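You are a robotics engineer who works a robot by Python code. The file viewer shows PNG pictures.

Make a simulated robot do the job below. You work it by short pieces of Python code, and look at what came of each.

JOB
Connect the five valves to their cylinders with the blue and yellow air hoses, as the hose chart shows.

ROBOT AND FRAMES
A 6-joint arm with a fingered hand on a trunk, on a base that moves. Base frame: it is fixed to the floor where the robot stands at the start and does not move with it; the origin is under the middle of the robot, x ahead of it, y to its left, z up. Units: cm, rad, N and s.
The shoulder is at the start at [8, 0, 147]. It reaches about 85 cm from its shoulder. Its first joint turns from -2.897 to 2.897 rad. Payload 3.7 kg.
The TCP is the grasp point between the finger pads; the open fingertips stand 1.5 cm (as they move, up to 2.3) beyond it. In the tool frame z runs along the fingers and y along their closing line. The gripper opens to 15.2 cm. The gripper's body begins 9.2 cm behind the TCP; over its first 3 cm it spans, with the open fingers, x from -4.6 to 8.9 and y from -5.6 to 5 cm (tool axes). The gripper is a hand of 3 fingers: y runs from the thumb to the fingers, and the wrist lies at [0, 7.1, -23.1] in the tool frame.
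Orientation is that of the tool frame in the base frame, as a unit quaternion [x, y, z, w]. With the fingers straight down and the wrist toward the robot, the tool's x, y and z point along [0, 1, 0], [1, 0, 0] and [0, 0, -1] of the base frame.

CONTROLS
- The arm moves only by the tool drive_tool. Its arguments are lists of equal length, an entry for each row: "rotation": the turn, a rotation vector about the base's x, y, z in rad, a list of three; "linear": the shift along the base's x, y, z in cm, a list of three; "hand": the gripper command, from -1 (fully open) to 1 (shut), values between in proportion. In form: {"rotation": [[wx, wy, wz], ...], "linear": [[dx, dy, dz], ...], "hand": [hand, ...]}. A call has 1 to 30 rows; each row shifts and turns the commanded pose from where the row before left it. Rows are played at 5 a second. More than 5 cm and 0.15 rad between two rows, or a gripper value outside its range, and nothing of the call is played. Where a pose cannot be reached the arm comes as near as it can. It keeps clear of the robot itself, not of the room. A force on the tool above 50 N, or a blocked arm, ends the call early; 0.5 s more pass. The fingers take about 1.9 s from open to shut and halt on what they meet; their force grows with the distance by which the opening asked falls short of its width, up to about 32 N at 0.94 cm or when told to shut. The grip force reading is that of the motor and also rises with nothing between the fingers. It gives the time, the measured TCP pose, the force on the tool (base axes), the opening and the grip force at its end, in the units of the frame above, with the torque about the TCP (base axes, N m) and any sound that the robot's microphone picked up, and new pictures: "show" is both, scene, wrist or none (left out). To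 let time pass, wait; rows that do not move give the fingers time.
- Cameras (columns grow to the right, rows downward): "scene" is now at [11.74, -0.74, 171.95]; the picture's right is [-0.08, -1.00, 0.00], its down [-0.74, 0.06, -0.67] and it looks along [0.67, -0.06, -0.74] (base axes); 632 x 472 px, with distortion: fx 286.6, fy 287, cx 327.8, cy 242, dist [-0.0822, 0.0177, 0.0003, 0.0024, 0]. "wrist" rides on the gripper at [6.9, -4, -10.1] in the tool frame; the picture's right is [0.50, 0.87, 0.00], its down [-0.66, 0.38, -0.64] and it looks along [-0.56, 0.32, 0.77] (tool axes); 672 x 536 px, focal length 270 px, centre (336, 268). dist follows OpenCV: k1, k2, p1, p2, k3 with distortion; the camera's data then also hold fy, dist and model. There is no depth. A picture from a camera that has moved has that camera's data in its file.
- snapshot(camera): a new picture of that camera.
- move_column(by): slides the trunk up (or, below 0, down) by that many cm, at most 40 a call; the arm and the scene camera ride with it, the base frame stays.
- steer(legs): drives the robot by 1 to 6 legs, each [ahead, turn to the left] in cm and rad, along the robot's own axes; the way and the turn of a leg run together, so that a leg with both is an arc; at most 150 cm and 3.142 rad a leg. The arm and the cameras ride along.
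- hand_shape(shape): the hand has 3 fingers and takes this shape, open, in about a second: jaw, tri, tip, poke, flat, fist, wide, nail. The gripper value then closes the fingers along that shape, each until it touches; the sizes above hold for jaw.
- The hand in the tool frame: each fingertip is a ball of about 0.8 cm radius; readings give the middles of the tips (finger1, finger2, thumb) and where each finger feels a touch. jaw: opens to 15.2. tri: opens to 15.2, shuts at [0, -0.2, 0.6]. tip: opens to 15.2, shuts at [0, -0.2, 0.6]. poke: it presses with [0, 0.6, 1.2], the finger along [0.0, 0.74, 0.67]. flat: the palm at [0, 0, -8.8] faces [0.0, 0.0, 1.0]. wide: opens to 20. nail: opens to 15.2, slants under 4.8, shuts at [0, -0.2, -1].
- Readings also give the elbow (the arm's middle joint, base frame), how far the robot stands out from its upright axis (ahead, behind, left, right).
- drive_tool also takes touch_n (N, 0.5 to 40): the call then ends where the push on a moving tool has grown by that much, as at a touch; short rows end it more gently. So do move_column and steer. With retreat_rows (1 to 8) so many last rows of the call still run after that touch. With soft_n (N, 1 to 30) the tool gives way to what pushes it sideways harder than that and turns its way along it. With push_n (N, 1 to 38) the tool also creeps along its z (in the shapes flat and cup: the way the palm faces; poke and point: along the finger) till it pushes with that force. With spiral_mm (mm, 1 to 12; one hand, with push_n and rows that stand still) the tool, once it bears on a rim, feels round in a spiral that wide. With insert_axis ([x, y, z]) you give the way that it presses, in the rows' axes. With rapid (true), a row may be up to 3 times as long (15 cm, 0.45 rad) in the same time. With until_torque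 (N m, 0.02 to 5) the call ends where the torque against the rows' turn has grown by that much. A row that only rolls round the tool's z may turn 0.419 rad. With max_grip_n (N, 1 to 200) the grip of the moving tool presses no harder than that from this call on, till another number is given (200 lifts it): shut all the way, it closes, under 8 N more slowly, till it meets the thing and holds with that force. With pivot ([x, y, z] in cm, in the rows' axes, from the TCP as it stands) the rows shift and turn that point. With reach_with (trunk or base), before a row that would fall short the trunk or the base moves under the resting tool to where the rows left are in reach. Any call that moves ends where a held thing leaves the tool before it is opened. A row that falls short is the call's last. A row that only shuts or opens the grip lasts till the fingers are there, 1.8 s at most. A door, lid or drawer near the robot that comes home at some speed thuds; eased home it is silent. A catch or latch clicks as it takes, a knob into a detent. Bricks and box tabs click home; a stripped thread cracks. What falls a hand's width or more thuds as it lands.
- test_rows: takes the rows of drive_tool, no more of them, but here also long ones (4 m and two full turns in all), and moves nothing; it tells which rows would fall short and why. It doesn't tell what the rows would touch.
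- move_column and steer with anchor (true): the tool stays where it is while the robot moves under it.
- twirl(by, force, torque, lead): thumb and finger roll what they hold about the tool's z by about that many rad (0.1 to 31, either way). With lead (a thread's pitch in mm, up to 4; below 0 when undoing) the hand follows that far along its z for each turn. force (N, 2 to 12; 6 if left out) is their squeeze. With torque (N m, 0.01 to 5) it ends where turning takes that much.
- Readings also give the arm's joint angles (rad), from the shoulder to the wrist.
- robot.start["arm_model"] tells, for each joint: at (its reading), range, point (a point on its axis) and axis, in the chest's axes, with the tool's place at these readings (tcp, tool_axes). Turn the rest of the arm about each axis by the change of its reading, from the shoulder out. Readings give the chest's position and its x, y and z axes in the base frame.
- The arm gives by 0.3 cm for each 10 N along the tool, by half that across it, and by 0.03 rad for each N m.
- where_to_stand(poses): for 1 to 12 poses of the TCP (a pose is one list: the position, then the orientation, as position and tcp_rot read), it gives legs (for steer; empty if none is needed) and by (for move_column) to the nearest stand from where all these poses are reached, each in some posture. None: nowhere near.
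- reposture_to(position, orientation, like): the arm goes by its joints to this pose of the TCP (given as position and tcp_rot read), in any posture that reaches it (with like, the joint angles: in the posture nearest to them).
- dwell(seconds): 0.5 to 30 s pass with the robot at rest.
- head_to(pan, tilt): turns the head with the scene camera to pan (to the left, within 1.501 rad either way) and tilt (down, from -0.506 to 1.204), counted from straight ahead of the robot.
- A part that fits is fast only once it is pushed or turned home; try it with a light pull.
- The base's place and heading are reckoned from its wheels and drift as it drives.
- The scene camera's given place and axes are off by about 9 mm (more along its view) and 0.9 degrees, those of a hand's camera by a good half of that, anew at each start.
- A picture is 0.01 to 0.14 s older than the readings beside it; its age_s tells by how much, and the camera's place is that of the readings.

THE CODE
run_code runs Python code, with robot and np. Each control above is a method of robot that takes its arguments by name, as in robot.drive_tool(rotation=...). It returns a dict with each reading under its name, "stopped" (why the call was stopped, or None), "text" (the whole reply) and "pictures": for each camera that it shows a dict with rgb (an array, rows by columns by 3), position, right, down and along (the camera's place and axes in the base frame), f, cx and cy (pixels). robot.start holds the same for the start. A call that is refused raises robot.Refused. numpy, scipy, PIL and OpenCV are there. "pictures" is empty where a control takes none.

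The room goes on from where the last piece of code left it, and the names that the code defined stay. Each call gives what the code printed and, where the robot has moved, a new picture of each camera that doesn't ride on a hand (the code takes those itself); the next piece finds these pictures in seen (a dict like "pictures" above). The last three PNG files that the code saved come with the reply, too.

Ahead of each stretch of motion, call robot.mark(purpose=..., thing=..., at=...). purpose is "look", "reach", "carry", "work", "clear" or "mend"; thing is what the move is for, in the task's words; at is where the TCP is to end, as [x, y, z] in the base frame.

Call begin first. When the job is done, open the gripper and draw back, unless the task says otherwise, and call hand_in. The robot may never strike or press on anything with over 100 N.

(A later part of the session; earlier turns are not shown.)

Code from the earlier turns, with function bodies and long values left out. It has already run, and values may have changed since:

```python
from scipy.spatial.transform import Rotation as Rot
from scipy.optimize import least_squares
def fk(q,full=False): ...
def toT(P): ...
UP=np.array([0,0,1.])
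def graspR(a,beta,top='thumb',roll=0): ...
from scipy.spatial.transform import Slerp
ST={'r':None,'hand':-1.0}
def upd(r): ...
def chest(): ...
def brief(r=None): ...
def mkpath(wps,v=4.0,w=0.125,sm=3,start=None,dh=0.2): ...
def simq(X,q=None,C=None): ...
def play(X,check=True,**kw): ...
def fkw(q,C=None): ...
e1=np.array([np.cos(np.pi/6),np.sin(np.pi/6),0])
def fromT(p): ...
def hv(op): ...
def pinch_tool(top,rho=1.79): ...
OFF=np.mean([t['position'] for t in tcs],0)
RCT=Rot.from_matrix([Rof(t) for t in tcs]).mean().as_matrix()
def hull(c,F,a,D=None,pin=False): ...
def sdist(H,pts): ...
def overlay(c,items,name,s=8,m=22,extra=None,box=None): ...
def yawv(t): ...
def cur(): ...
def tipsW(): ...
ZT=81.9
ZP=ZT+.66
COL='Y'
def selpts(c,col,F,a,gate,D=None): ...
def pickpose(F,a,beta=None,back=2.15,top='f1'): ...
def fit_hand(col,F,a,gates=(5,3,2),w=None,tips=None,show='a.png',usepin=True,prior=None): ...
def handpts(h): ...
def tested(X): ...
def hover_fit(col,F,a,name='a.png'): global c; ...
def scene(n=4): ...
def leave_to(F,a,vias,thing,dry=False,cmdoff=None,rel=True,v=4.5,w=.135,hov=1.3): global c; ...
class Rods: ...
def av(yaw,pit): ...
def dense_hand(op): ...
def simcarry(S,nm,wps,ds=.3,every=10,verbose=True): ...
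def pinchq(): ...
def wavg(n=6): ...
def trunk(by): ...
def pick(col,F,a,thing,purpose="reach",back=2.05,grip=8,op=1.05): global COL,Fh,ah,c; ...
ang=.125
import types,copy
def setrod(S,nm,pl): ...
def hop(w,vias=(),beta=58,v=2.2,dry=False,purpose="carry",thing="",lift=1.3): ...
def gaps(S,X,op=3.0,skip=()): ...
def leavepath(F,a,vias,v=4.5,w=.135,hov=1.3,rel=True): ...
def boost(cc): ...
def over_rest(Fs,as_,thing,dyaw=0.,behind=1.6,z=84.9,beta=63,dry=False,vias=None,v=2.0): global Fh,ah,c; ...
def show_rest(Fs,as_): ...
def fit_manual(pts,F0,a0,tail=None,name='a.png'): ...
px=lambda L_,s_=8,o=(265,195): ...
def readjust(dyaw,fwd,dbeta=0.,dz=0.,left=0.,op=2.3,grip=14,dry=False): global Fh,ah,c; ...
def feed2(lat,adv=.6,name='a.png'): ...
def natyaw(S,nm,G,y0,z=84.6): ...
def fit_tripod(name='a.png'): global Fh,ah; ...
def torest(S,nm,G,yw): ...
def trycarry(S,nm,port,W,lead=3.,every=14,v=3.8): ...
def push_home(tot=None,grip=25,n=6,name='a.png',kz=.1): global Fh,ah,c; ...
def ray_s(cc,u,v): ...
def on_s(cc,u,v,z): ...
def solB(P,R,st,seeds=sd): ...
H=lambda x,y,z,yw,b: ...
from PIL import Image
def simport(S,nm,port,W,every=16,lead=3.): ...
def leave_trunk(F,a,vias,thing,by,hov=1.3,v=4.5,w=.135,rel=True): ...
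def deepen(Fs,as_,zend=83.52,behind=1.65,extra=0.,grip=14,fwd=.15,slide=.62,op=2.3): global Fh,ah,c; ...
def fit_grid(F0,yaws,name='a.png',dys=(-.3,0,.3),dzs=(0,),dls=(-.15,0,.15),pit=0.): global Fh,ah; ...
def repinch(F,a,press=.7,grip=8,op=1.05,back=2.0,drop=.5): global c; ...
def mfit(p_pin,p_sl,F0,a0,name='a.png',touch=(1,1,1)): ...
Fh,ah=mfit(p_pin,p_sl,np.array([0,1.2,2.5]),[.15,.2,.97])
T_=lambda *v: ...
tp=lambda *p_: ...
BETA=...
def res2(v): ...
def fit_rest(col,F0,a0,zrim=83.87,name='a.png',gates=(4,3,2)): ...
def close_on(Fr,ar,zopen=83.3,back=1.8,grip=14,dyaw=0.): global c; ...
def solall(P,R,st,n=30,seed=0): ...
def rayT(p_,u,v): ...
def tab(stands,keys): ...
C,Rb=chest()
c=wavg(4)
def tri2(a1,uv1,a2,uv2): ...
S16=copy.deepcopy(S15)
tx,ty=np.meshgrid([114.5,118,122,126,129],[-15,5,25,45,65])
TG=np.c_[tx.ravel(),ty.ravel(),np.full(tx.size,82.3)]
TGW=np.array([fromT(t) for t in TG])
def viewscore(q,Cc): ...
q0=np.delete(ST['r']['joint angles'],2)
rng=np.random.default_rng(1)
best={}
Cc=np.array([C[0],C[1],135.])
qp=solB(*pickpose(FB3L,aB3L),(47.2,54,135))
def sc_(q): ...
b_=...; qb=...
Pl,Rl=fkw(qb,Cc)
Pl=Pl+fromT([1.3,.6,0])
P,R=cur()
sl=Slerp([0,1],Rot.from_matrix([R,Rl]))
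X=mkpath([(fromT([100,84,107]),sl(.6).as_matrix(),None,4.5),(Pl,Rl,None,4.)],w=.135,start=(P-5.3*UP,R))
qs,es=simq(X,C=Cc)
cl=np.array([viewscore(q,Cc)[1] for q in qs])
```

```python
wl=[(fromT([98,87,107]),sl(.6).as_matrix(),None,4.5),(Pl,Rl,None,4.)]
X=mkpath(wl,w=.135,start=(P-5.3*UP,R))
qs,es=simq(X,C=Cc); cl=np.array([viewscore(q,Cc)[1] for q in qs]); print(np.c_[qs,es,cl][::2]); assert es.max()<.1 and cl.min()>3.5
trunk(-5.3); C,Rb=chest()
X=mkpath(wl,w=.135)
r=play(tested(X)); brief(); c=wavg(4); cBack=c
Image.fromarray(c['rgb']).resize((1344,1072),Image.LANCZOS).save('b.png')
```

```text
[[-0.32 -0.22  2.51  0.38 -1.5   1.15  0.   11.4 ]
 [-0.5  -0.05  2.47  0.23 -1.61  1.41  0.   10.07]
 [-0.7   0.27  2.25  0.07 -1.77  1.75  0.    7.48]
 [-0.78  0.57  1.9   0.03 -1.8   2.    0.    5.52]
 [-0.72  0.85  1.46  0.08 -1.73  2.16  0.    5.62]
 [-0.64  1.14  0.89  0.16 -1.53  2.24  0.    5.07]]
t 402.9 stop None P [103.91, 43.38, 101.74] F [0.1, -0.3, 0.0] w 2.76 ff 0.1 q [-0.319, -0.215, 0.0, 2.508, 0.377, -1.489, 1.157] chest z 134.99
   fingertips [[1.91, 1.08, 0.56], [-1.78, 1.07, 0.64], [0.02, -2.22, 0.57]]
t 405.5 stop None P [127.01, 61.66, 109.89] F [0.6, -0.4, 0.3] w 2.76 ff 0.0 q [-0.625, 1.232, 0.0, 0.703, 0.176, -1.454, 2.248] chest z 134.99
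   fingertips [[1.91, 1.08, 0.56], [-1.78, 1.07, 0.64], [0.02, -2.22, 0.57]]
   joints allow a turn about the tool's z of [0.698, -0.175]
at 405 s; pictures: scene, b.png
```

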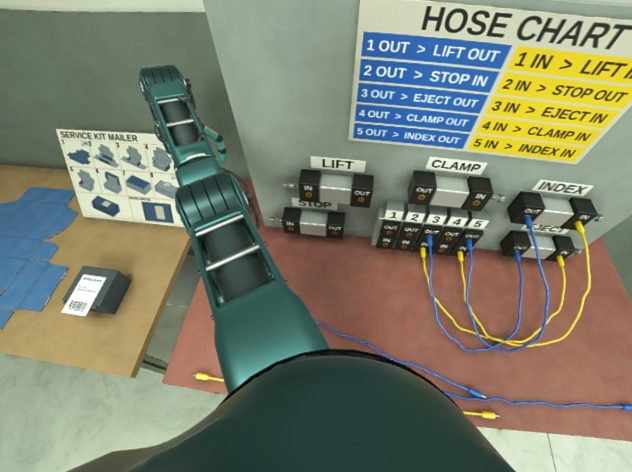

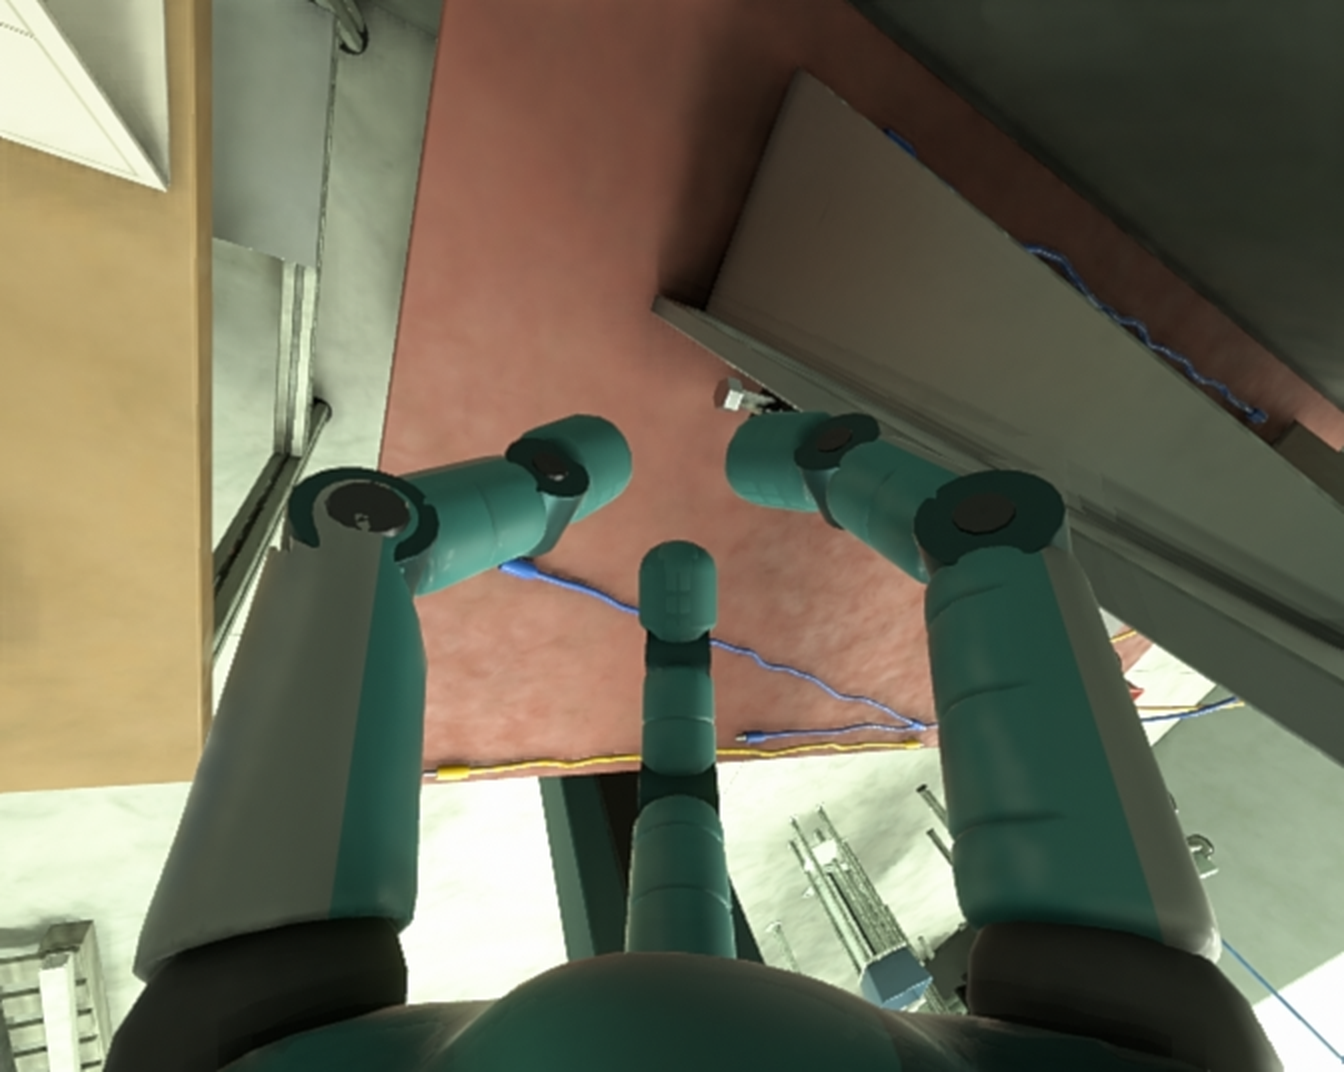

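```python
cB=c; o=toT(cB['position']); print(o)
def onZ(cc,u,v,z):
    o,d=rayT(cc,u,v); return o+d*(z-o[2])/d[2]
pts={'board front-left foot':(654,310),'board back-left foot':(657,296),'gusset foot at board':(706,312),'gusset rear foot (left)':(797,72),'gusset rear foot (right)':(806,70),'blue plug a':(890,133),'blue plug b':(912,152),'hose1':(1030,248),'hose2':(1058,260),'hose3':(1110,312),'hose4':(1190,368),'plug far':(1257,414),
 'wall foot1':(850,3),'wall foot2':(1100,210),'wall foot3':(1340,418),'right gusset foot':(1293,423),'right gusset foot2':(1270,445),'table left edge1':(441,5),'table left edge2':(382,460)}
for k,(u,v) in pts.items(): print('%-26s'%k,onZ(cB,(u+.5)/2-.5,(v+.5)/2-.5,ZP if 'plug' in k else ZT+.3 if 'hose' in k else ZT).round(1))
Image.fromarray(boost(cB)['rgb']).crop((310,0,672,280)).resize((1448,1120),Image.LANCZOS).save('a.png')
```

```text
[114.29  94.64 119.57]
board front-left foot      [111.6  80.9  81.9]
board back-left foot       [112.5  81.   81.9]
gusset foot at board       [112.7  77.2  81.9]
gusset rear foot (left)    [127.   77.   81.9]
gusset rear foot (right)   [127.4  76.5  81.9]
blue plug a                [126.9  69.5  82.6]
blue plug b                [126.8  67.2  82.6]
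hose1                      [126.1  52.   82.2]
hose2                      [126.5  48.3  82.2]
hose3                      [125.4  38.2  82.2]
hose4                      [125.1  20.5  82.2]
plug far                   [124.8   1.6  82.6]
wall foot1                 [131.1  75.4  81.9]
wall foot2                 [130.9  46.7  81.9]
wall foot3                 [129.7 -20.9  81.9]
right gusset foot          [126.2 -10.1  81.9]
right gusset foot2         [122.8  -9.3  81.9]
table left edge1           [121.3  96.   81.9]
table left edge2           [96.8 95.9 81.9]
at 405 s; pictures: a.png
```

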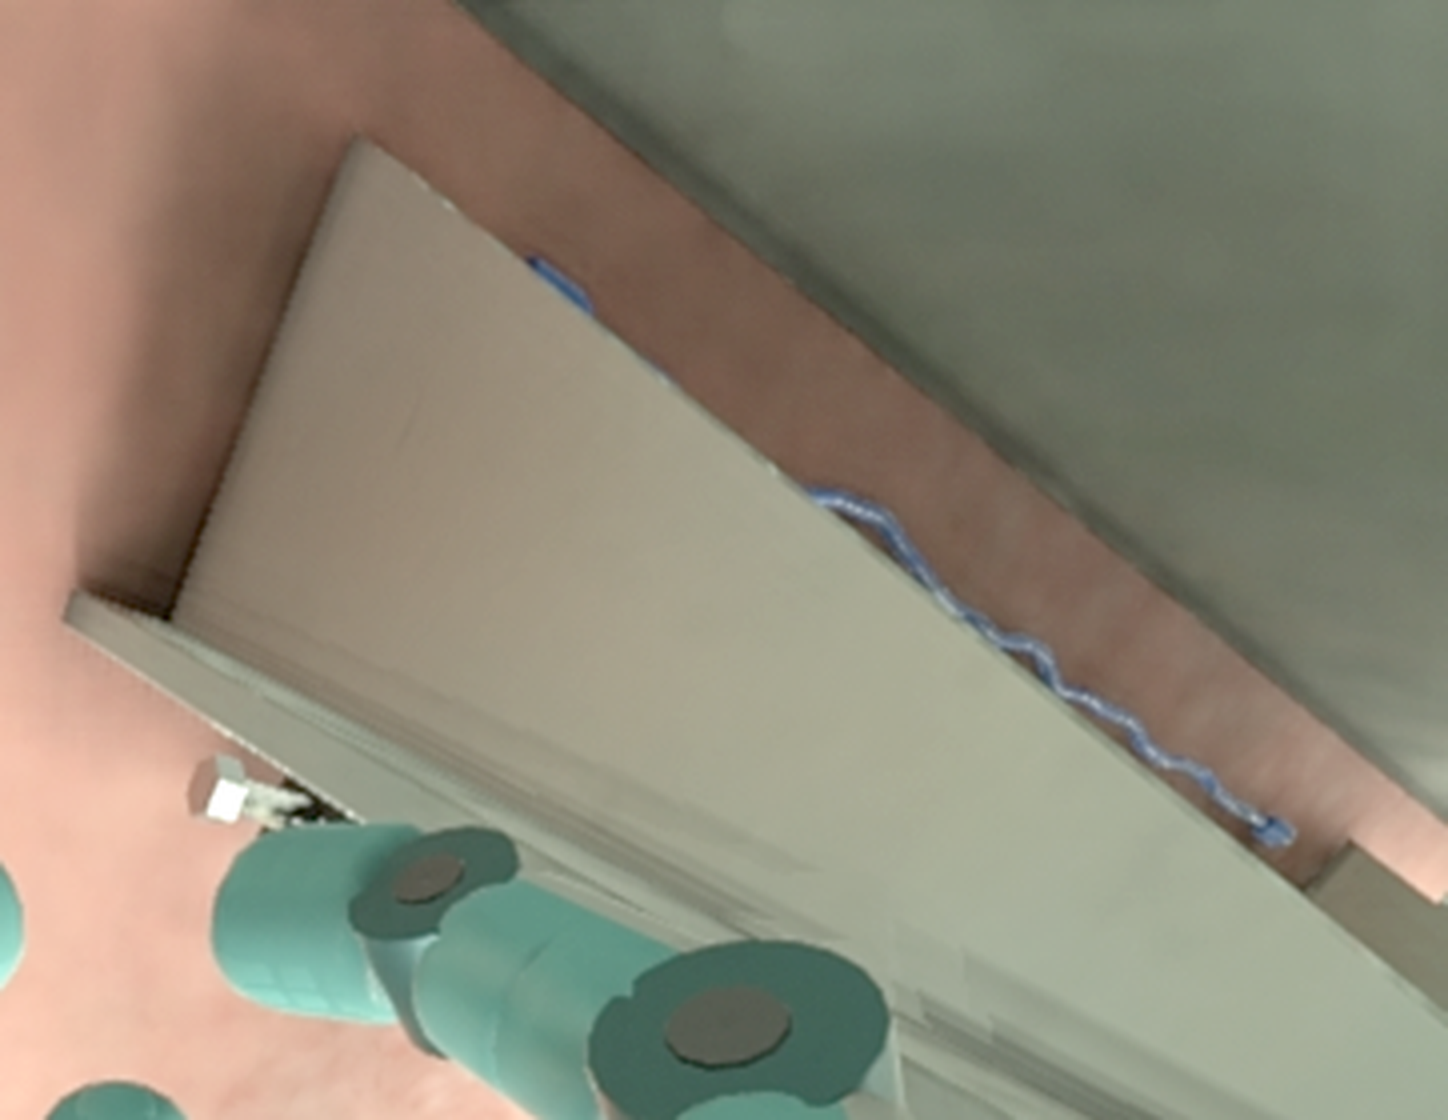

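```python
def onY(cc,u,v,y):
    o,d=rayT(cc,u,v); return o+d*(y-o[1])/d[1]
for u,v in ((806,70),(884,130),(1025,243),(1130,328),(1265,443),(1343,510)):
    print(onY(cB,(u+.5)/2-.5,(v+.5)/2-.5,76.6).round(1))
print('right gusset',[onY(cB,(u+.5)/2-.5,(v+.5)/2-.5,-10.1).round(1) for u,v in ((1293,423),(1343,455))])
sB=scene(); Image.fromarray(sB['rgb']).resize((1264,944),Image.LANCZOS).save('a.png')
```

```text
[127.3  76.6  82.1]
[123.5  76.6  92.5]
[119.4  76.6 103.5]
[117.5  76.6 108.4]
[115.8  76.6 112.9]
[115.   76.6 114.9]
right gusset [array([126.2, -10.1,  81.9]), array([124.3, -10.1,  88.3])]
at 405 s; pictures: a.png
```

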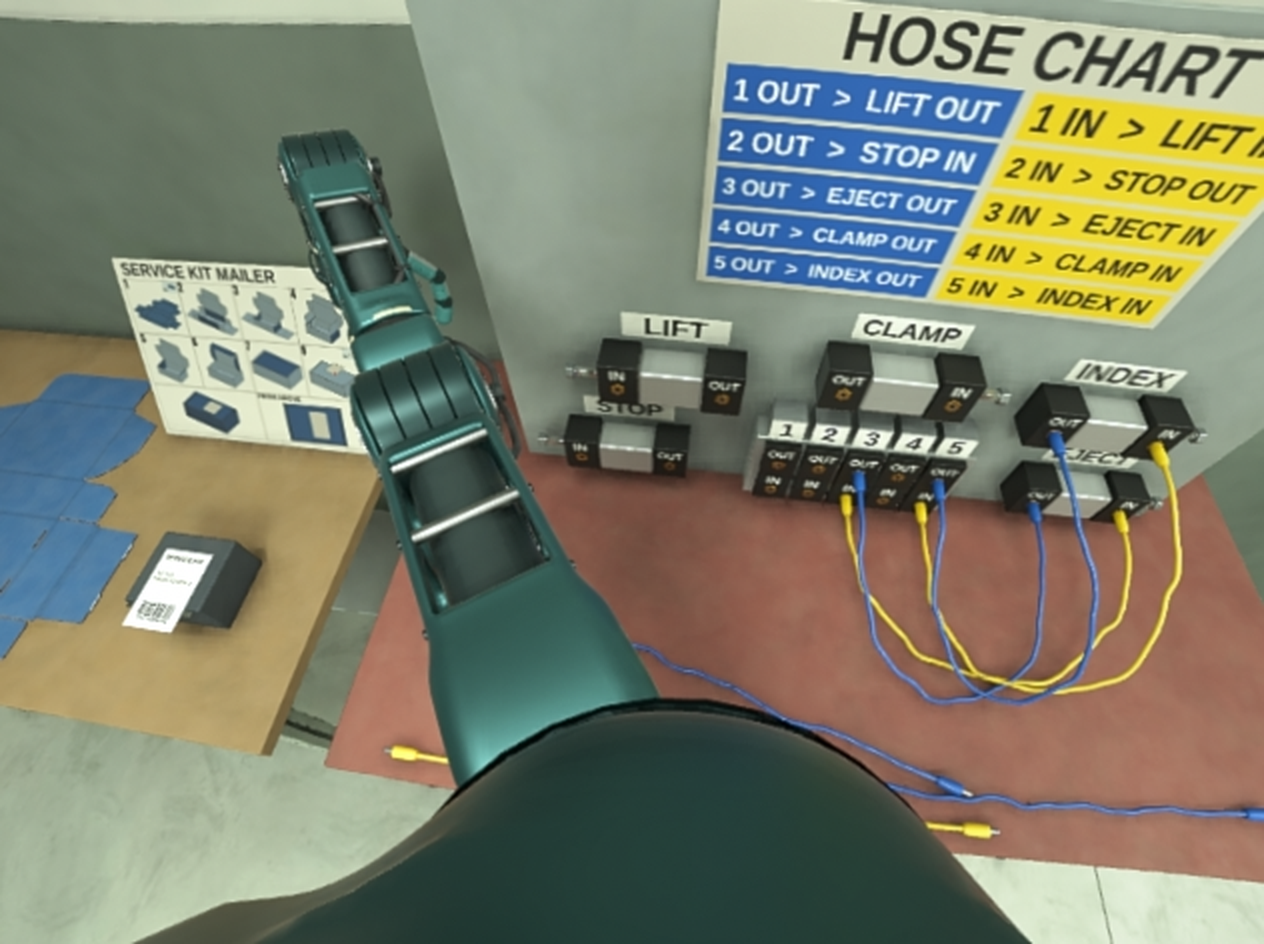

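```python
FB3L,aB3L=fromT([90.45,86.8,ZP]),yawv(np.radians(74))
vias=[([98,88,101],.4)]
X=leavepath(FB3L,aB3L,vias,rel=False); qs,es=simq(X); cl=np.array([viewscore(q,C)[1] for q in qs]); print(np.c_[qs,es,cl,toT(X[:,:3])][::2])
for x_ in (86,89,92):
    print(x_,solB(*H(x_,101,81.3,80,52),(47.2,54,135)))
```

```text
[[ -0.63   1.24   0.7    0.18  -1.45   2.25   0.     4.64 109.67  89.   109.84]
 [ -0.63   1.07   1.02   0.22  -1.58   2.16   0.     5.31 107.79  88.84 108.41]
 [ -0.64   0.83   1.4    0.33  -1.69   1.98   0.     6.34 104.02  88.52 105.56]
 [ -0.64   0.63   1.65   0.45  -1.73   1.77   0.     6.85 100.26  88.19 102.71]
 [ -0.61   0.48   1.78   0.57  -1.74   1.52   0.     8.21  97.36  87.7   99.84]
 [ -0.54   0.36   1.8    0.7   -1.75   1.2    0.     9.41  95.54  87.01  96.96]
 [ -0.48   0.29   1.77   0.79  -1.78   0.86   0.     7.92  93.79  86.31  94.07]
 [ -0.41   0.25   1.68   0.83  -1.83   0.49   0.     5.07  92.04  85.6   91.18]
 [ -0.37   0.24   1.55   0.81  -1.88   0.14   0.     2.25  90.43  84.95  88.29]
 [ -0.35   0.25   1.44   0.78  -1.85  -0.02   0.    -0.13  89.85  84.72  85.87]]
86 [-0.73  0.53  0.86  0.76 -1.47 -0.02]
89 [-0.68  0.67  0.61  0.77 -1.41 -0.13]
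92 None
at 405 s; pictures: none, as the robot has not moved
```

```python
leave_to(FB3L,aB3L,vias,"the left plug of the blue hose for STOP IN",rel=False,w=.145)
F,a=hover_fit('B',FB3L,aB3L)
Image.fromarray(c['rgb']).resize((1008,804),Image.LANCZOS).save('b.png')
```

```text
t 409.4 stop None P [106.92, 61.74, 85.29] F [-0.4, 0.1, 0.4] w 2.76 ff 0.1 q [-0.346, 0.248, 0.0, 1.41, 0.777, -1.834, -0.052] chest z 134.99
   fingertips [[1.91, 1.08, 0.56], [-1.78, 1.07, 0.64], [0.02, -2.22, 0.57]]
   joints allow a turn about the tool's z of [2.967, -2.793]
plug [90.3  86.57 82.56] [0.26 0.96 0.  ] 0.45 112
at 409 s; pictures: scene, a.png, b.png
```

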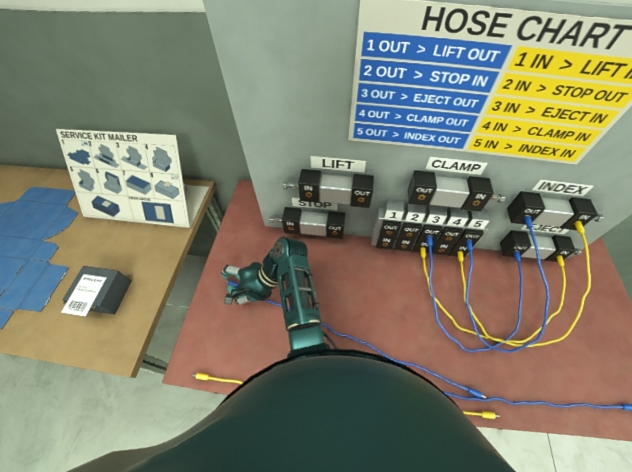

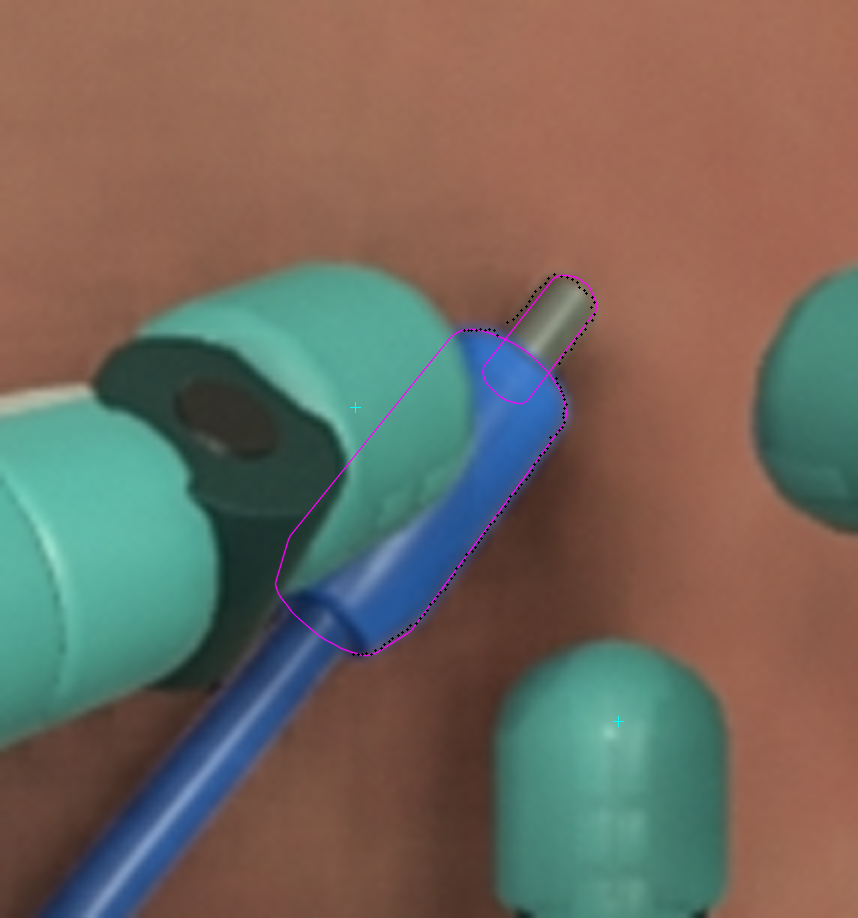

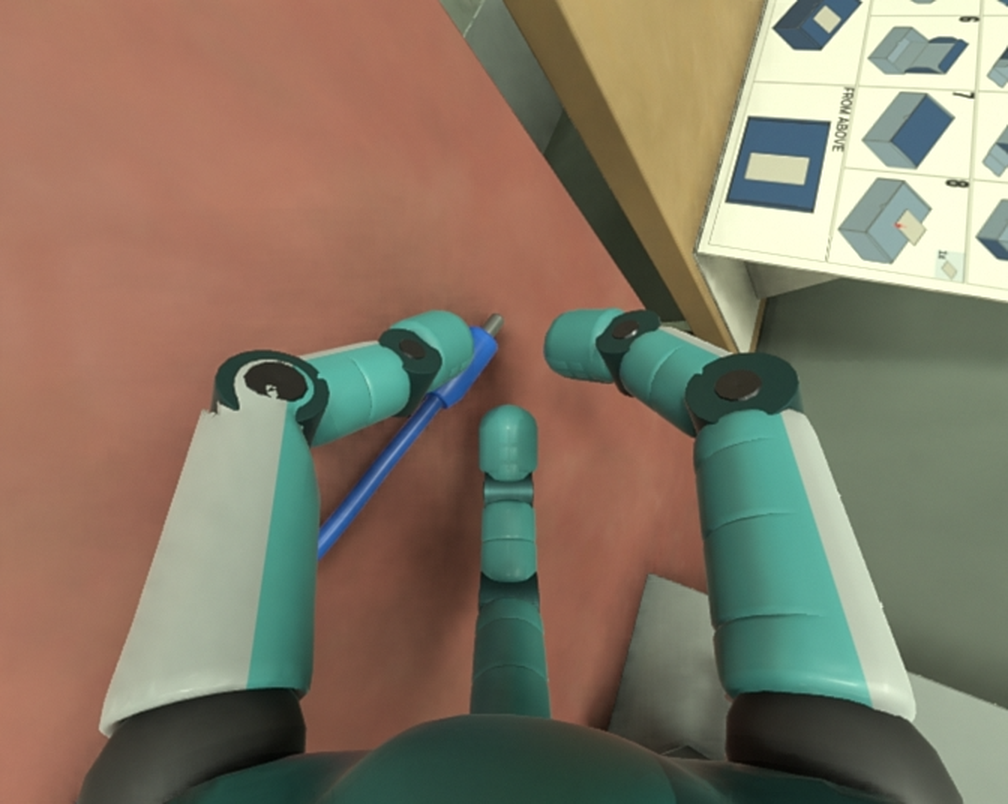

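```python
f15=lambda u,v:((u+.5)/1.5-.5,(v+.5)/1.5-.5); f2_=lambda u,v:((u+.5)/2-.5,(v+.5)/2-.5)
print([onZ(c,*f15(u,v),ZT).round(2) for u,v in ((441,2),(545,155),(645,305))])
for z_ in (74,76,78,80,82):
    print(z_,[onZ(c,*f15(u,v),z_).round(1)[:2] for u,v in ((546,2),(700,255))],[onZ(cBack,*f2_(u,v),z_).round(1)[:2] for u,v in ((197,10),(200,700))])
S17=copy.deepcopy(S16)
setrod(S17,'B3',[(90.3,86.6),(86.2,70),(83.2,61),(80,51),(74,33.5),(67.9,18.2)])
setrod(S17,'Y3',[(65,87.3),(64.8,60),(64.2,35),(64,15.9)]); setrod(S17,'B4',[(67.7,52.2),(67.6,30),(67.3,10),(68.3,-19.6)])
for i in range(4): S17.step()
def tpen(S,x): return np.maximum(ZT+S.nr-x[:,2],0)*((x[:,0]>61.2)&(x[:,1]>-32.5)&(x[:,1]<95.6))*(x[:,2]>ZT-.1)
Rods.tpen=tpen
S17a=copy.deepcopy(S17); o=simcarry(S17a,'B3L',[(89.8,85,83.8,75,0),(89,94,84,80,0),(88,101.3,83,84,0),(88,101.3,82,84,-3)],every=12)
S_=copy.deepcopy(S17a); S_.unclamp('B3L')
for i in range(25): S_.step()
print(S_.pose('B3L')[0],ang(S_.pose('B3L')[1]),S_.pose('B3R')[0])
```

```text
[array([83.78, 95.74, 81.9 ]), array([89.99, 95.81, 81.9 ]), array([100.97,  95.79,  81.9 ])]
74 [array([ 90.1, 114.5]), array([121.7, 119. ])] [array([117.2, 107.6]), array([ 65.9, 108. ])]
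76 [array([ 89.3, 111.1]), array([117.7, 115.2])] [array([117.1, 107. ]), array([ 68.1, 107.4])]
78 [array([ 88.5, 107.7]), array([113.8, 111.3])] [array([117. , 106.4]), array([ 70.2, 106.8])]
80 [array([ 87.7, 104.3]), array([109.8, 107.5])] [array([116.8, 105.9]), array([ 72.3, 106.2])]
82 [array([ 86.9, 101. ]), array([105.8, 103.7])] [array([116.7, 105.3]), array([ 74.4, 105.6])]
B3 len 72.1
Y3 len 71.4
B4 len 71.8
   x    y    z  yaw pit | axial left up  Mnose Myaw gap_mm
[[ 90  84  83  75   1 -48  -3 -22  56   2  50]
 [ 90  87  84  76   0 -41   1 -29 116  -7  58]
 [ 89  91  84  78   0 -40   1 -29 118 -13  59]
 [ 89  94  84  80   0 -40   2 -29 118 -19  59]
 [ 88  98  83  82   0 -41   2 -27 100 -23  57]
 [ 88 101  83  84   0 -37   2 -24  77 -26  54]
 [ 88 101  82  84  -3 -24   2 -18  52 -24  53]]
[ 88.62 103.07  81.04] [80.73 -8.42] [73.9  33.34 82.56]
at 409 s; pictures: none, as the robot has not moved
```

```python
def pick48(col,F,a,thing,back=2.0,purpose="reach",b=48):
    global BETA
    B0_=BETA; BETA=np.radians(b)
    try: pick(col,F,a,thing,purpose=purpose,back=back)
    finally: BETA=B0_
pick48('B',F,a,"the left plug of the blue hose for STOP IN")
print(hop((88,100.7,82.3,82,0),vias=[((89.6,90,84.2),.3),((88.3,98.5,83.8),.8)],beta=44,dry=True))
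```

```text
t 411.3 stop None P [106.63, 62.01, 83.74] F [-3.2, 0.4, 9.4] w 2.17 ff 8.1 q [-0.389, 0.29, 0.0, 1.351, 0.707, -1.855, 0.007] chest z 135.17
   mean force [-2.0, 0.07, 9.2]
   fingertips [[0.68, 0.38, 0.11], [-1.3, 0.69, 0.47], [-0.03, -1.44, 0.33]]
   touch [None, [-1.09, 0.27, 0.37], [-0.34, -1.2, 0.87]]
   joints allow a turn about the tool's z of [2.793, -2.967]
tips [[89.91, 85.3, 84.28], [90.9, 84.22, 82.87], [88.49, 84.8, 83.01]]
inhand F [0.29 0.26 2.06] a [0.55 0.36 0.75] beta 49.0 lat -2.3 d [1.58 1.26 1.26] back [1.22 1.92 2.1 ] n 53 28 rms 0.29
d23 2.48 offset(touch) -0.21 offset(fit) -0.22 top 0.78 False
[[ -0.39   0.29   1.33   0.7   -1.84  -0.     0.    89.75  84.72  83.47   8.99  -0.23]
 [ -0.39   0.29   1.36   0.71  -1.86   0.02   0.    89.75  84.72  84.17   8.99   0.46]
 [ -0.43   0.32   1.36   0.71  -1.86   0.06   0.    89.71  86.44  85.04   8.81   1.34]
 [ -0.53   0.39   1.25   0.7   -1.81   0.09   0.    89.49  90.55  85.13   8.53   1.44]
 [ -0.62   0.48   1.1    0.69  -1.74   0.11   0.    88.9   94.86  84.97   8.57   1.27]
 [ -0.7    0.6    0.87   0.67  -1.63   0.08   0.    88.29  98.98  84.22   8.62   0.53]
 [ -0.73   0.7    0.66   0.67  -1.54   0.02   0.    88.02 100.86  83.29   8.57  -0.4 ]
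 [ -0.73   0.7    0.66   0.67  -1.54   0.02   0.    88.02 100.86  83.29   8.57  -0.4 ]]
None
at 411 s; pictures: scene, c.png
```

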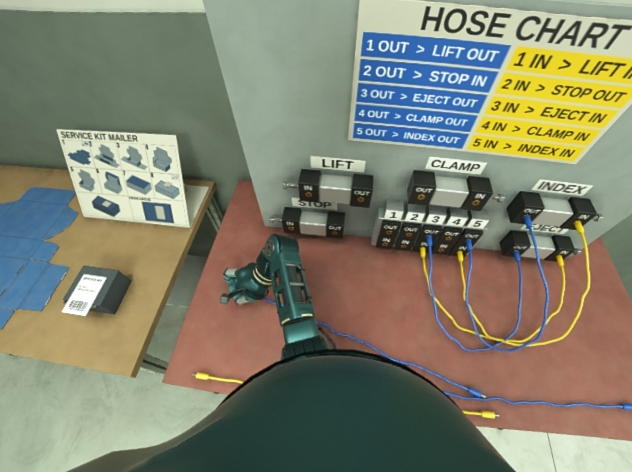

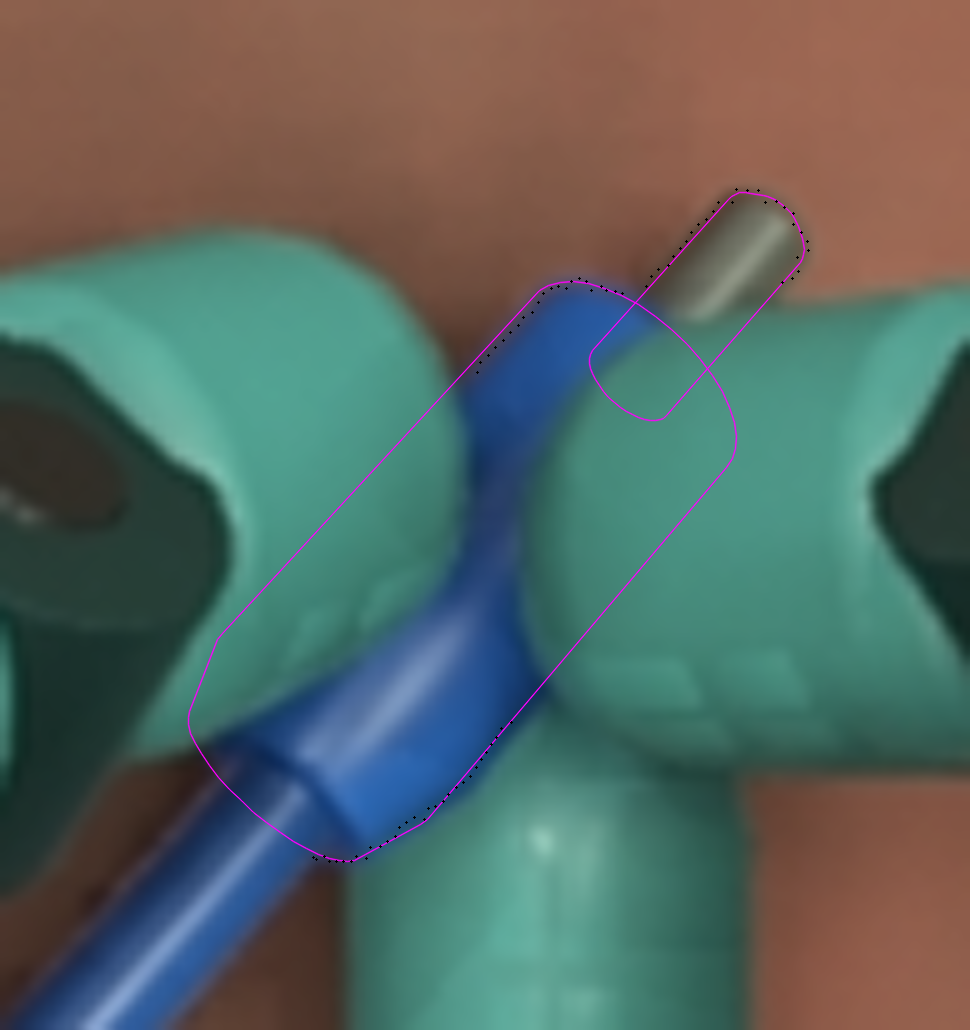

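```python
r=hop((88,100.7,82.2,82,0),vias=[((89.6,90,84.2),.3),((88.3,98.5,83.8),.8)],beta=44,v=3.,thing="the blue plug for STOP IN, past the table's edge for a deeper grip")
c=wavg(3); Fh,ah=fit_hand(COL,Fh,ah,gates=(5,3,2),show='b.png',prior=.25); pinchq(); P,R=cur(); Fw,aw=P+R@Fh,R@ah; print('world',toT(Fw),ang(toT(aw)))
r=upd(robot.drive_tool(rotation=[[0,0,0]]*5,linear=[[0,0,-.2],[0,0,-.2],[0,0,-.15],[0,0,0],[0,0,0]],hand=[ST['hand']]+[hv(2.55)]*4)); ST['hand']=hv(2.55); brief(); c=wavg(4); print('tips',toT(tipsW()).round(2).tolist())
overlay(boost(c),[(Fw-.6*UP,fromT(av(81,-8)))],'a.png',8,box=(255,195,390,335))
```

```text
t 413.9 stop None P [108.78, 78.26, 83.04] F [-0.4, 0.3, -0.4] w 1.57 ff 4.0 q [-0.726, 0.686, 0.0, 0.681, 0.663, -1.541, 0.021] chest z 135.11
   fingertips [[0.9, 0.56, 0.35], [-1.29, 0.75, 0.5], [-0.02, -1.44, 0.65]]
   touch [None, [-1.16, 0.1, 0.64], [-0.46, -0.97, 0.67]]
   joints allow a turn about the tool's z of [2.618, -3.142]
inhand F [0.14 0.17 2.47] a [0.53 0.32 0.79] beta 52.0 lat -0.9 d [1.98 1.34 1.33] back [1.14 2.12 2.03] n 58 22 rms 0.26
d23 2.54 offset(touch) -0.19 offset(fit) -0.42 top 1.06 False
world [ 88.46 102.63  81.43] [81.12 -7.94]
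t 415.3 stop None P [108.96, 78.18, 82.46] F [-0.3, -0.8, -0.1] w 2.53 ff 0.0 q [-0.728, 0.7, 0.0, 0.63, 0.663, -1.511, 0.0] chest z 135.11
   mean force [0.11, -0.12, 0.15]
   fingertips [[1.7, 1.07, 0.63], [-1.79, 1.01, 0.59], [0.05, -2.07, 0.67]]
   joints allow a turn about the tool's z of [2.618, -3.142]
tips [[88.49, 102.69, 83.41], [89.87, 100.25, 81.33], [86.33, 100.84, 81.29]]
at 415 s; pictures: scene, b.png, a.png
```

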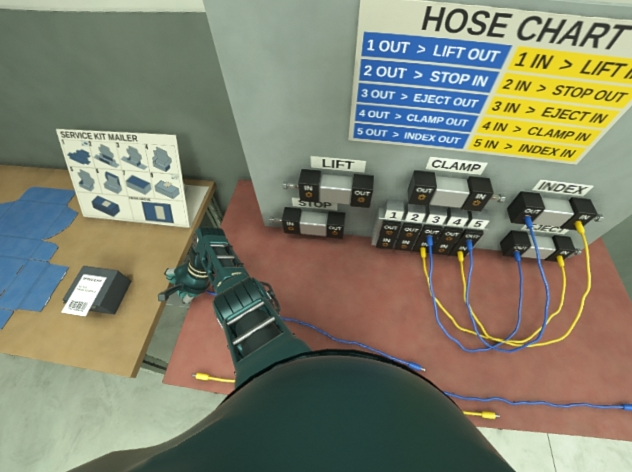

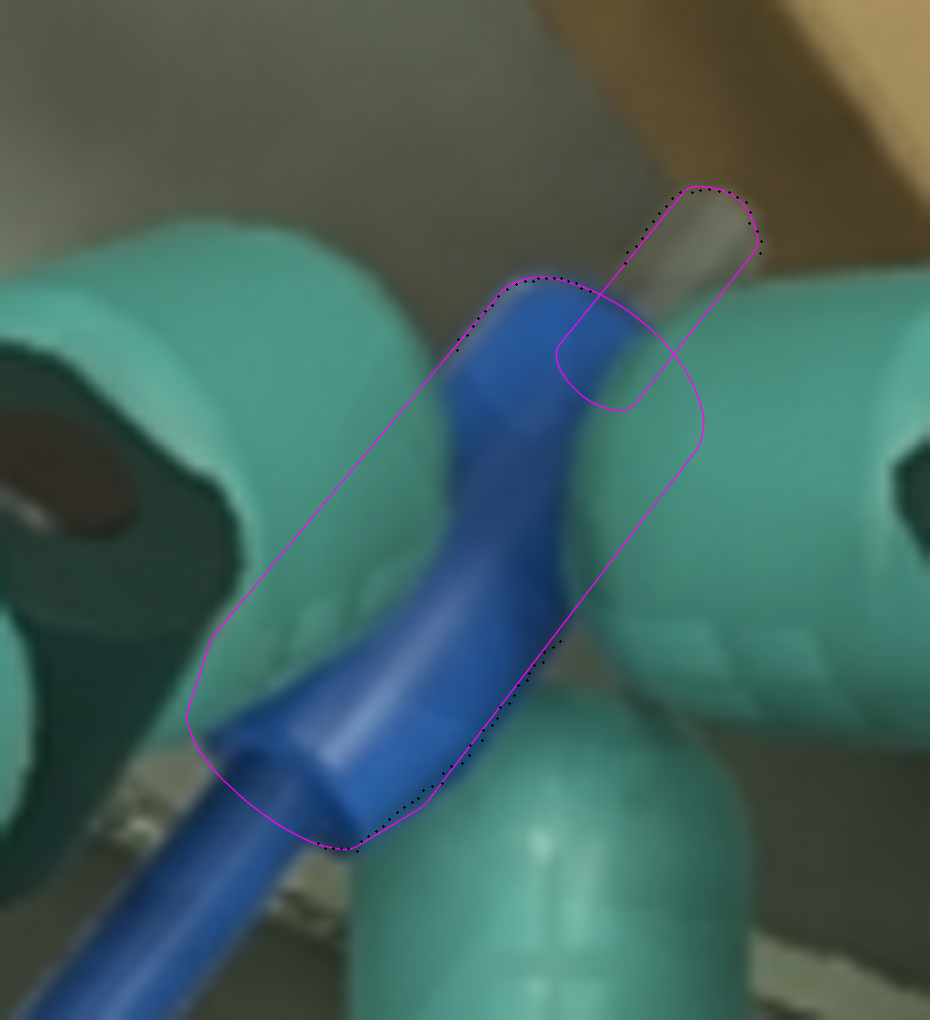

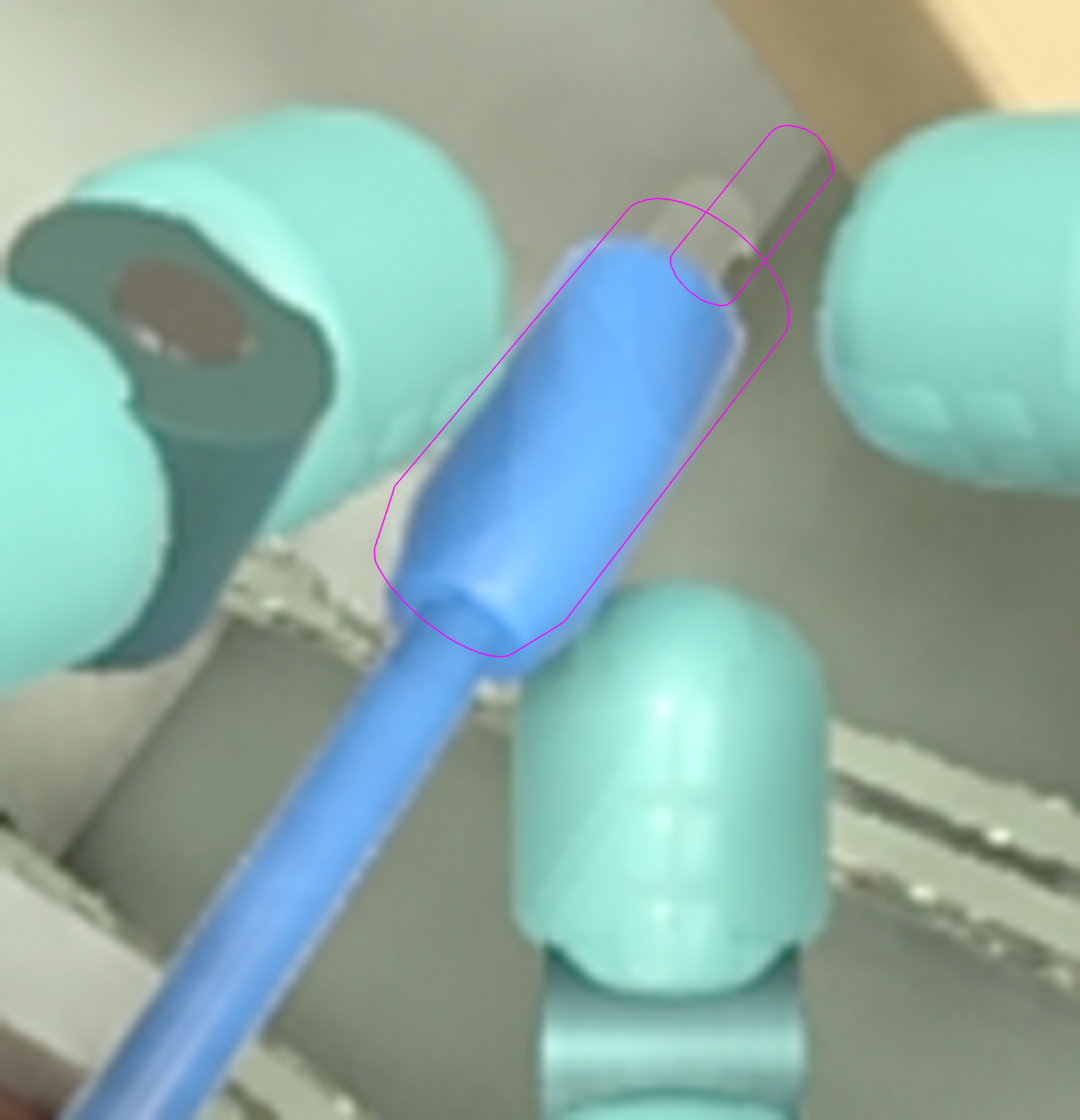

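```python
def fit_free(col,F0,yaw,pit,name='a.png',sl=.25,starts=((0,0),(-.5,-6),(-1,-12))):
    F0=toT(F0); l0=np.array([-np.sin(np.radians(yaw)),np.cos(np.radians(yaw)),0]); G0=F0-2*av(yaw,pit); best=None
    un=lambda v:(fromT(v[:3]),fromT(av(*np.degrees(v[3:]))))
    for dz,dp in starts:
        v=np.r_[F0+[0,0,dz],np.radians([yaw,pit+dp])]
        for g in (6,4,3,2):
            q=selpts(c,col,*un(v),g)
            rs=lambda v:np.r_[sdist(hull(c,*un(v))[1],q)*.7,((v[:3]-2*av(*np.degrees(v[3:]))-G0)@l0)/sl,(v[3]-np.radians(yaw))/.1]
            o=least_squares(rs,v,loss='soft_l1',f_scale=.7); v=o.x
        sc=(np.abs(sdist(hull(c,*un(v))[1],q))<.6).sum()
        if best is None or sc>best[0]: best=(sc,v,q)
    F_,a_=un(best[1]); P,R=cur(); t=tipsW(); G=t[1:].mean(0); l_=np.cross(UP,a_); l_/=np.linalg.norm(l_); u_=np.cross(a_,l_)
    print('plug',toT(F_),ang(toT(a_)),'left',((F_-G)@l_).round(2),'up',((F_-G)@u_).round(2),'back',((F_-G)@a_).round(2),'beta',(90-np.degrees(np.arctan2((R.T@a_)@e1,(R.T@a_)[2]))).round(1),best[0],len(best[2]))
    overlay(boost(c),[(F_,a_,best[2])],name,8,box=(255,195,390,335)); return F_,a_
Fr,ar=fit_free('B',Fw-.6*UP,81,-9)
```

```text
plug [ 88.92 102.61  79.9 ] [ 82.77 -17.12] left -0.56 up -0.72 back 2.47 beta 61.1 94 114
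at 415 s; pictures: a.png
```

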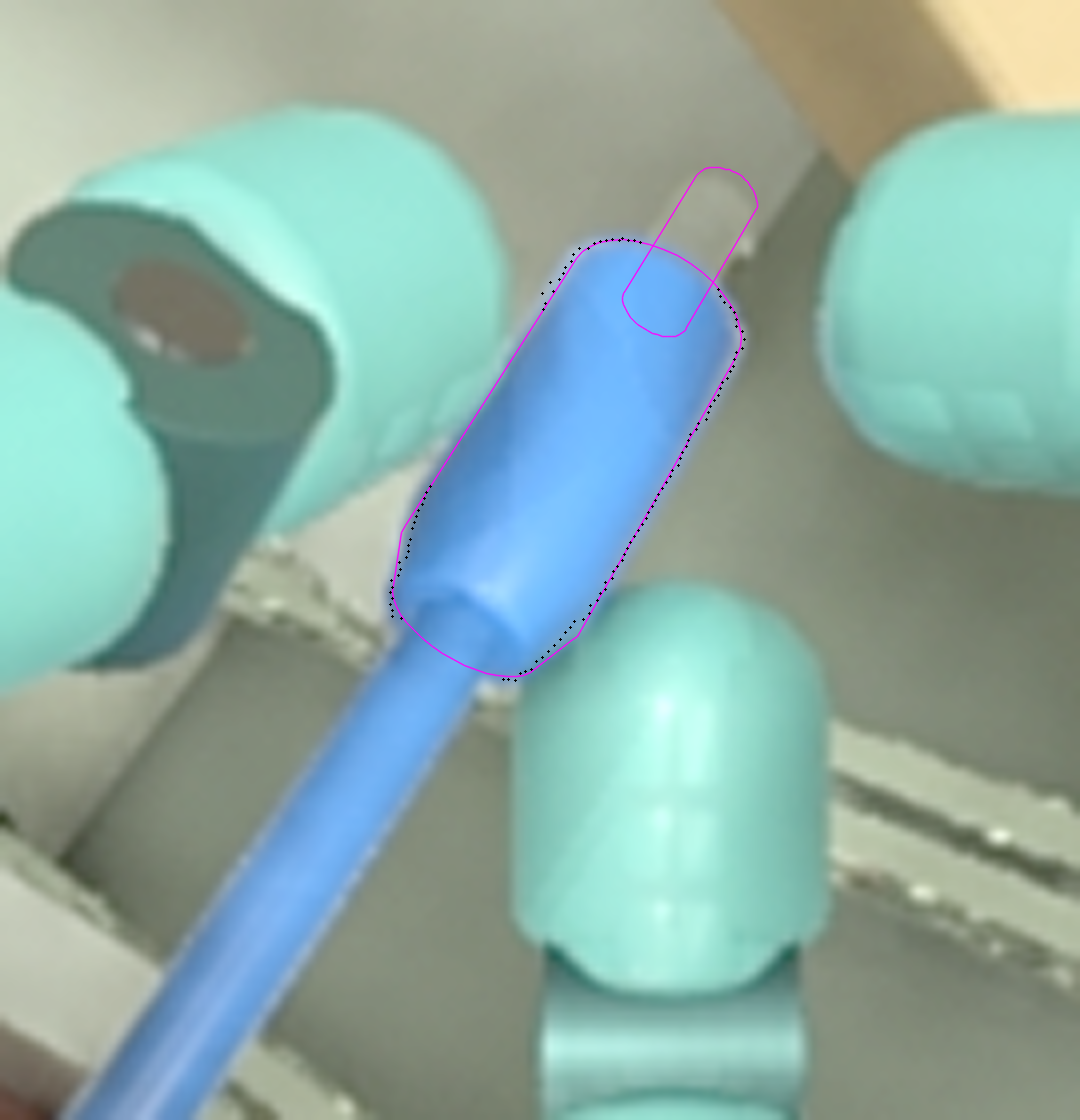

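```python
Fr,ar=fit_free('B',Fw-.6*UP,81,-9,sl=.03)
def edge_gap(P,R,op,lo=(61.2,-32.5,78),hi=(131,95.8,81.9)):
    hp=dense_hand(op); W=toT(P+hp[:,:3]@R.T); d=np.linalg.norm(np.maximum(np.maximum(np.array(lo)-W,W-np.array(hi)),0),axis=1)-hp[:,3]; return d.min().round(2),int(d.argmin())
def float_pose(Fr,ar,brel,back=2.0,off=.42,dyaw=0.):
    y_,p_=ang(toT(ar)); a_=fromT(av(y_+dyaw,p_)); Rg=graspR(a_,np.radians(brel),'f1'); l_=np.cross(UP,a_); l_/=np.linalg.norm(l_); u_=np.cross(a_,l_)
    return Fr-back*ar-off*u_-Rg@pinch_tool('f1',1.4),Rg
print('now',edge_gap(*cur(),2.53))
for b in (48,52,56,60):
    Pg,Rg=float_pose(Fr,ar,b); print(b,edge_gap(Pg,Rg,2.1),edge_gap(Pg,Rg,1.2),solB(Pg,Rg,(47.4,54.2,135.1)))
```

```text
plug [ 88.62 102.32  80.34] [ 75.18 -26.17] left -0.05 up -0.05 back 2.08 beta 70.3 82 107
now (np.float64(0.53), 12)
48 (np.float64(0.89), 12) (np.float64(1.07), 12) None
52 (np.float64(0.65), 12) (np.float64(0.84), 12) None
56 (np.float64(0.42), 12) (np.float64(0.61), 12) None
60 (np.float64(0.18), 12) (np.float64(0.38), 12) [-0.77  0.76  0.56  0.6  -1.51  0.23]
at 415 s; pictures: a.png
```

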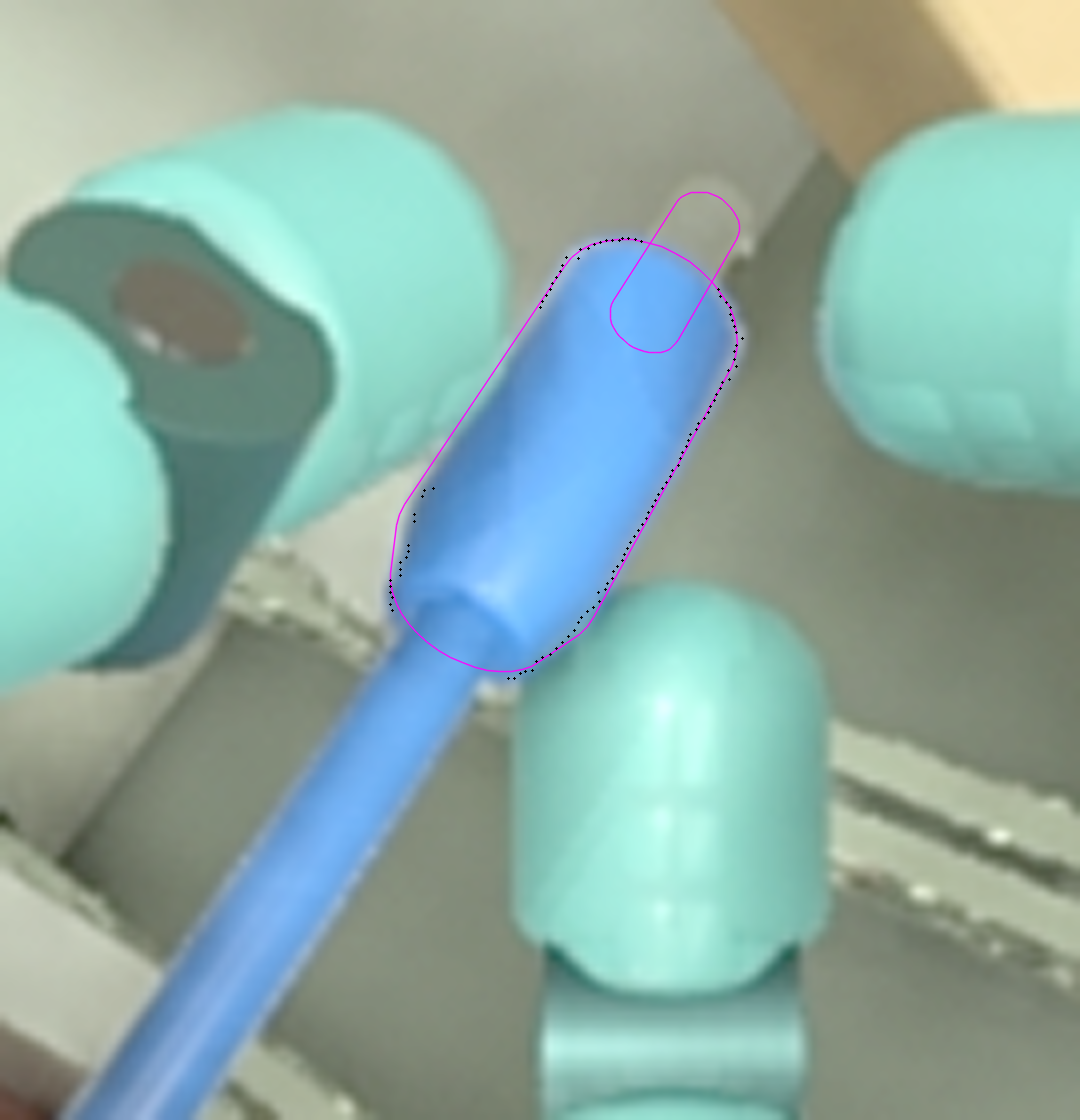

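```python
Fr,ar=fromT([88.8,102.5,80.08]),fromT(av(81,-19))
overlay(boost(c),[(Fr,ar)],'a.png',8,box=(255,195,390,335))
for b in (54,56,58,60):
    Pg,Rg=float_pose(Fr,ar,b); print(b,edge_gap(Pg,Rg,2.1),edge_gap(Pg,Rg,1.2),solB(Pg,Rg,(47.4,54.2,135.1)),solB(Pg,Rg,(47.4,54.2,132.1)),toT(Pg-cur()[0]))
```

```text
54 (np.float64(0.21), 13) (np.float64(0.25), 13) None [-0.76  0.78  0.61  0.58 -1.62  0.16] [ 0.36 -0.11 -1.24]
56 (np.float64(0.06), 13) (np.float64(0.11), 13) None [-0.75  0.74  0.67  0.6  -1.63  0.15] [ 0.36 -0.14 -1.23]
58 (np.float64(-0.09), 13) (np.float64(-0.04), 13) [-0.74  0.84  0.33  0.63 -1.41 -0.02] [-0.74  0.71  0.71  0.62 -1.62  0.13] [ 0.35 -0.18 -1.23]
60 (np.float64(-0.24), 13) (np.float64(-0.2), 13) [-0.73  0.78  0.44  0.64 -1.44 -0.02] [-0.73  0.69  0.75  0.64 -1.61  0.11] [ 0.35 -0.21 -1.22]
at 415 s; pictures: a.png
```

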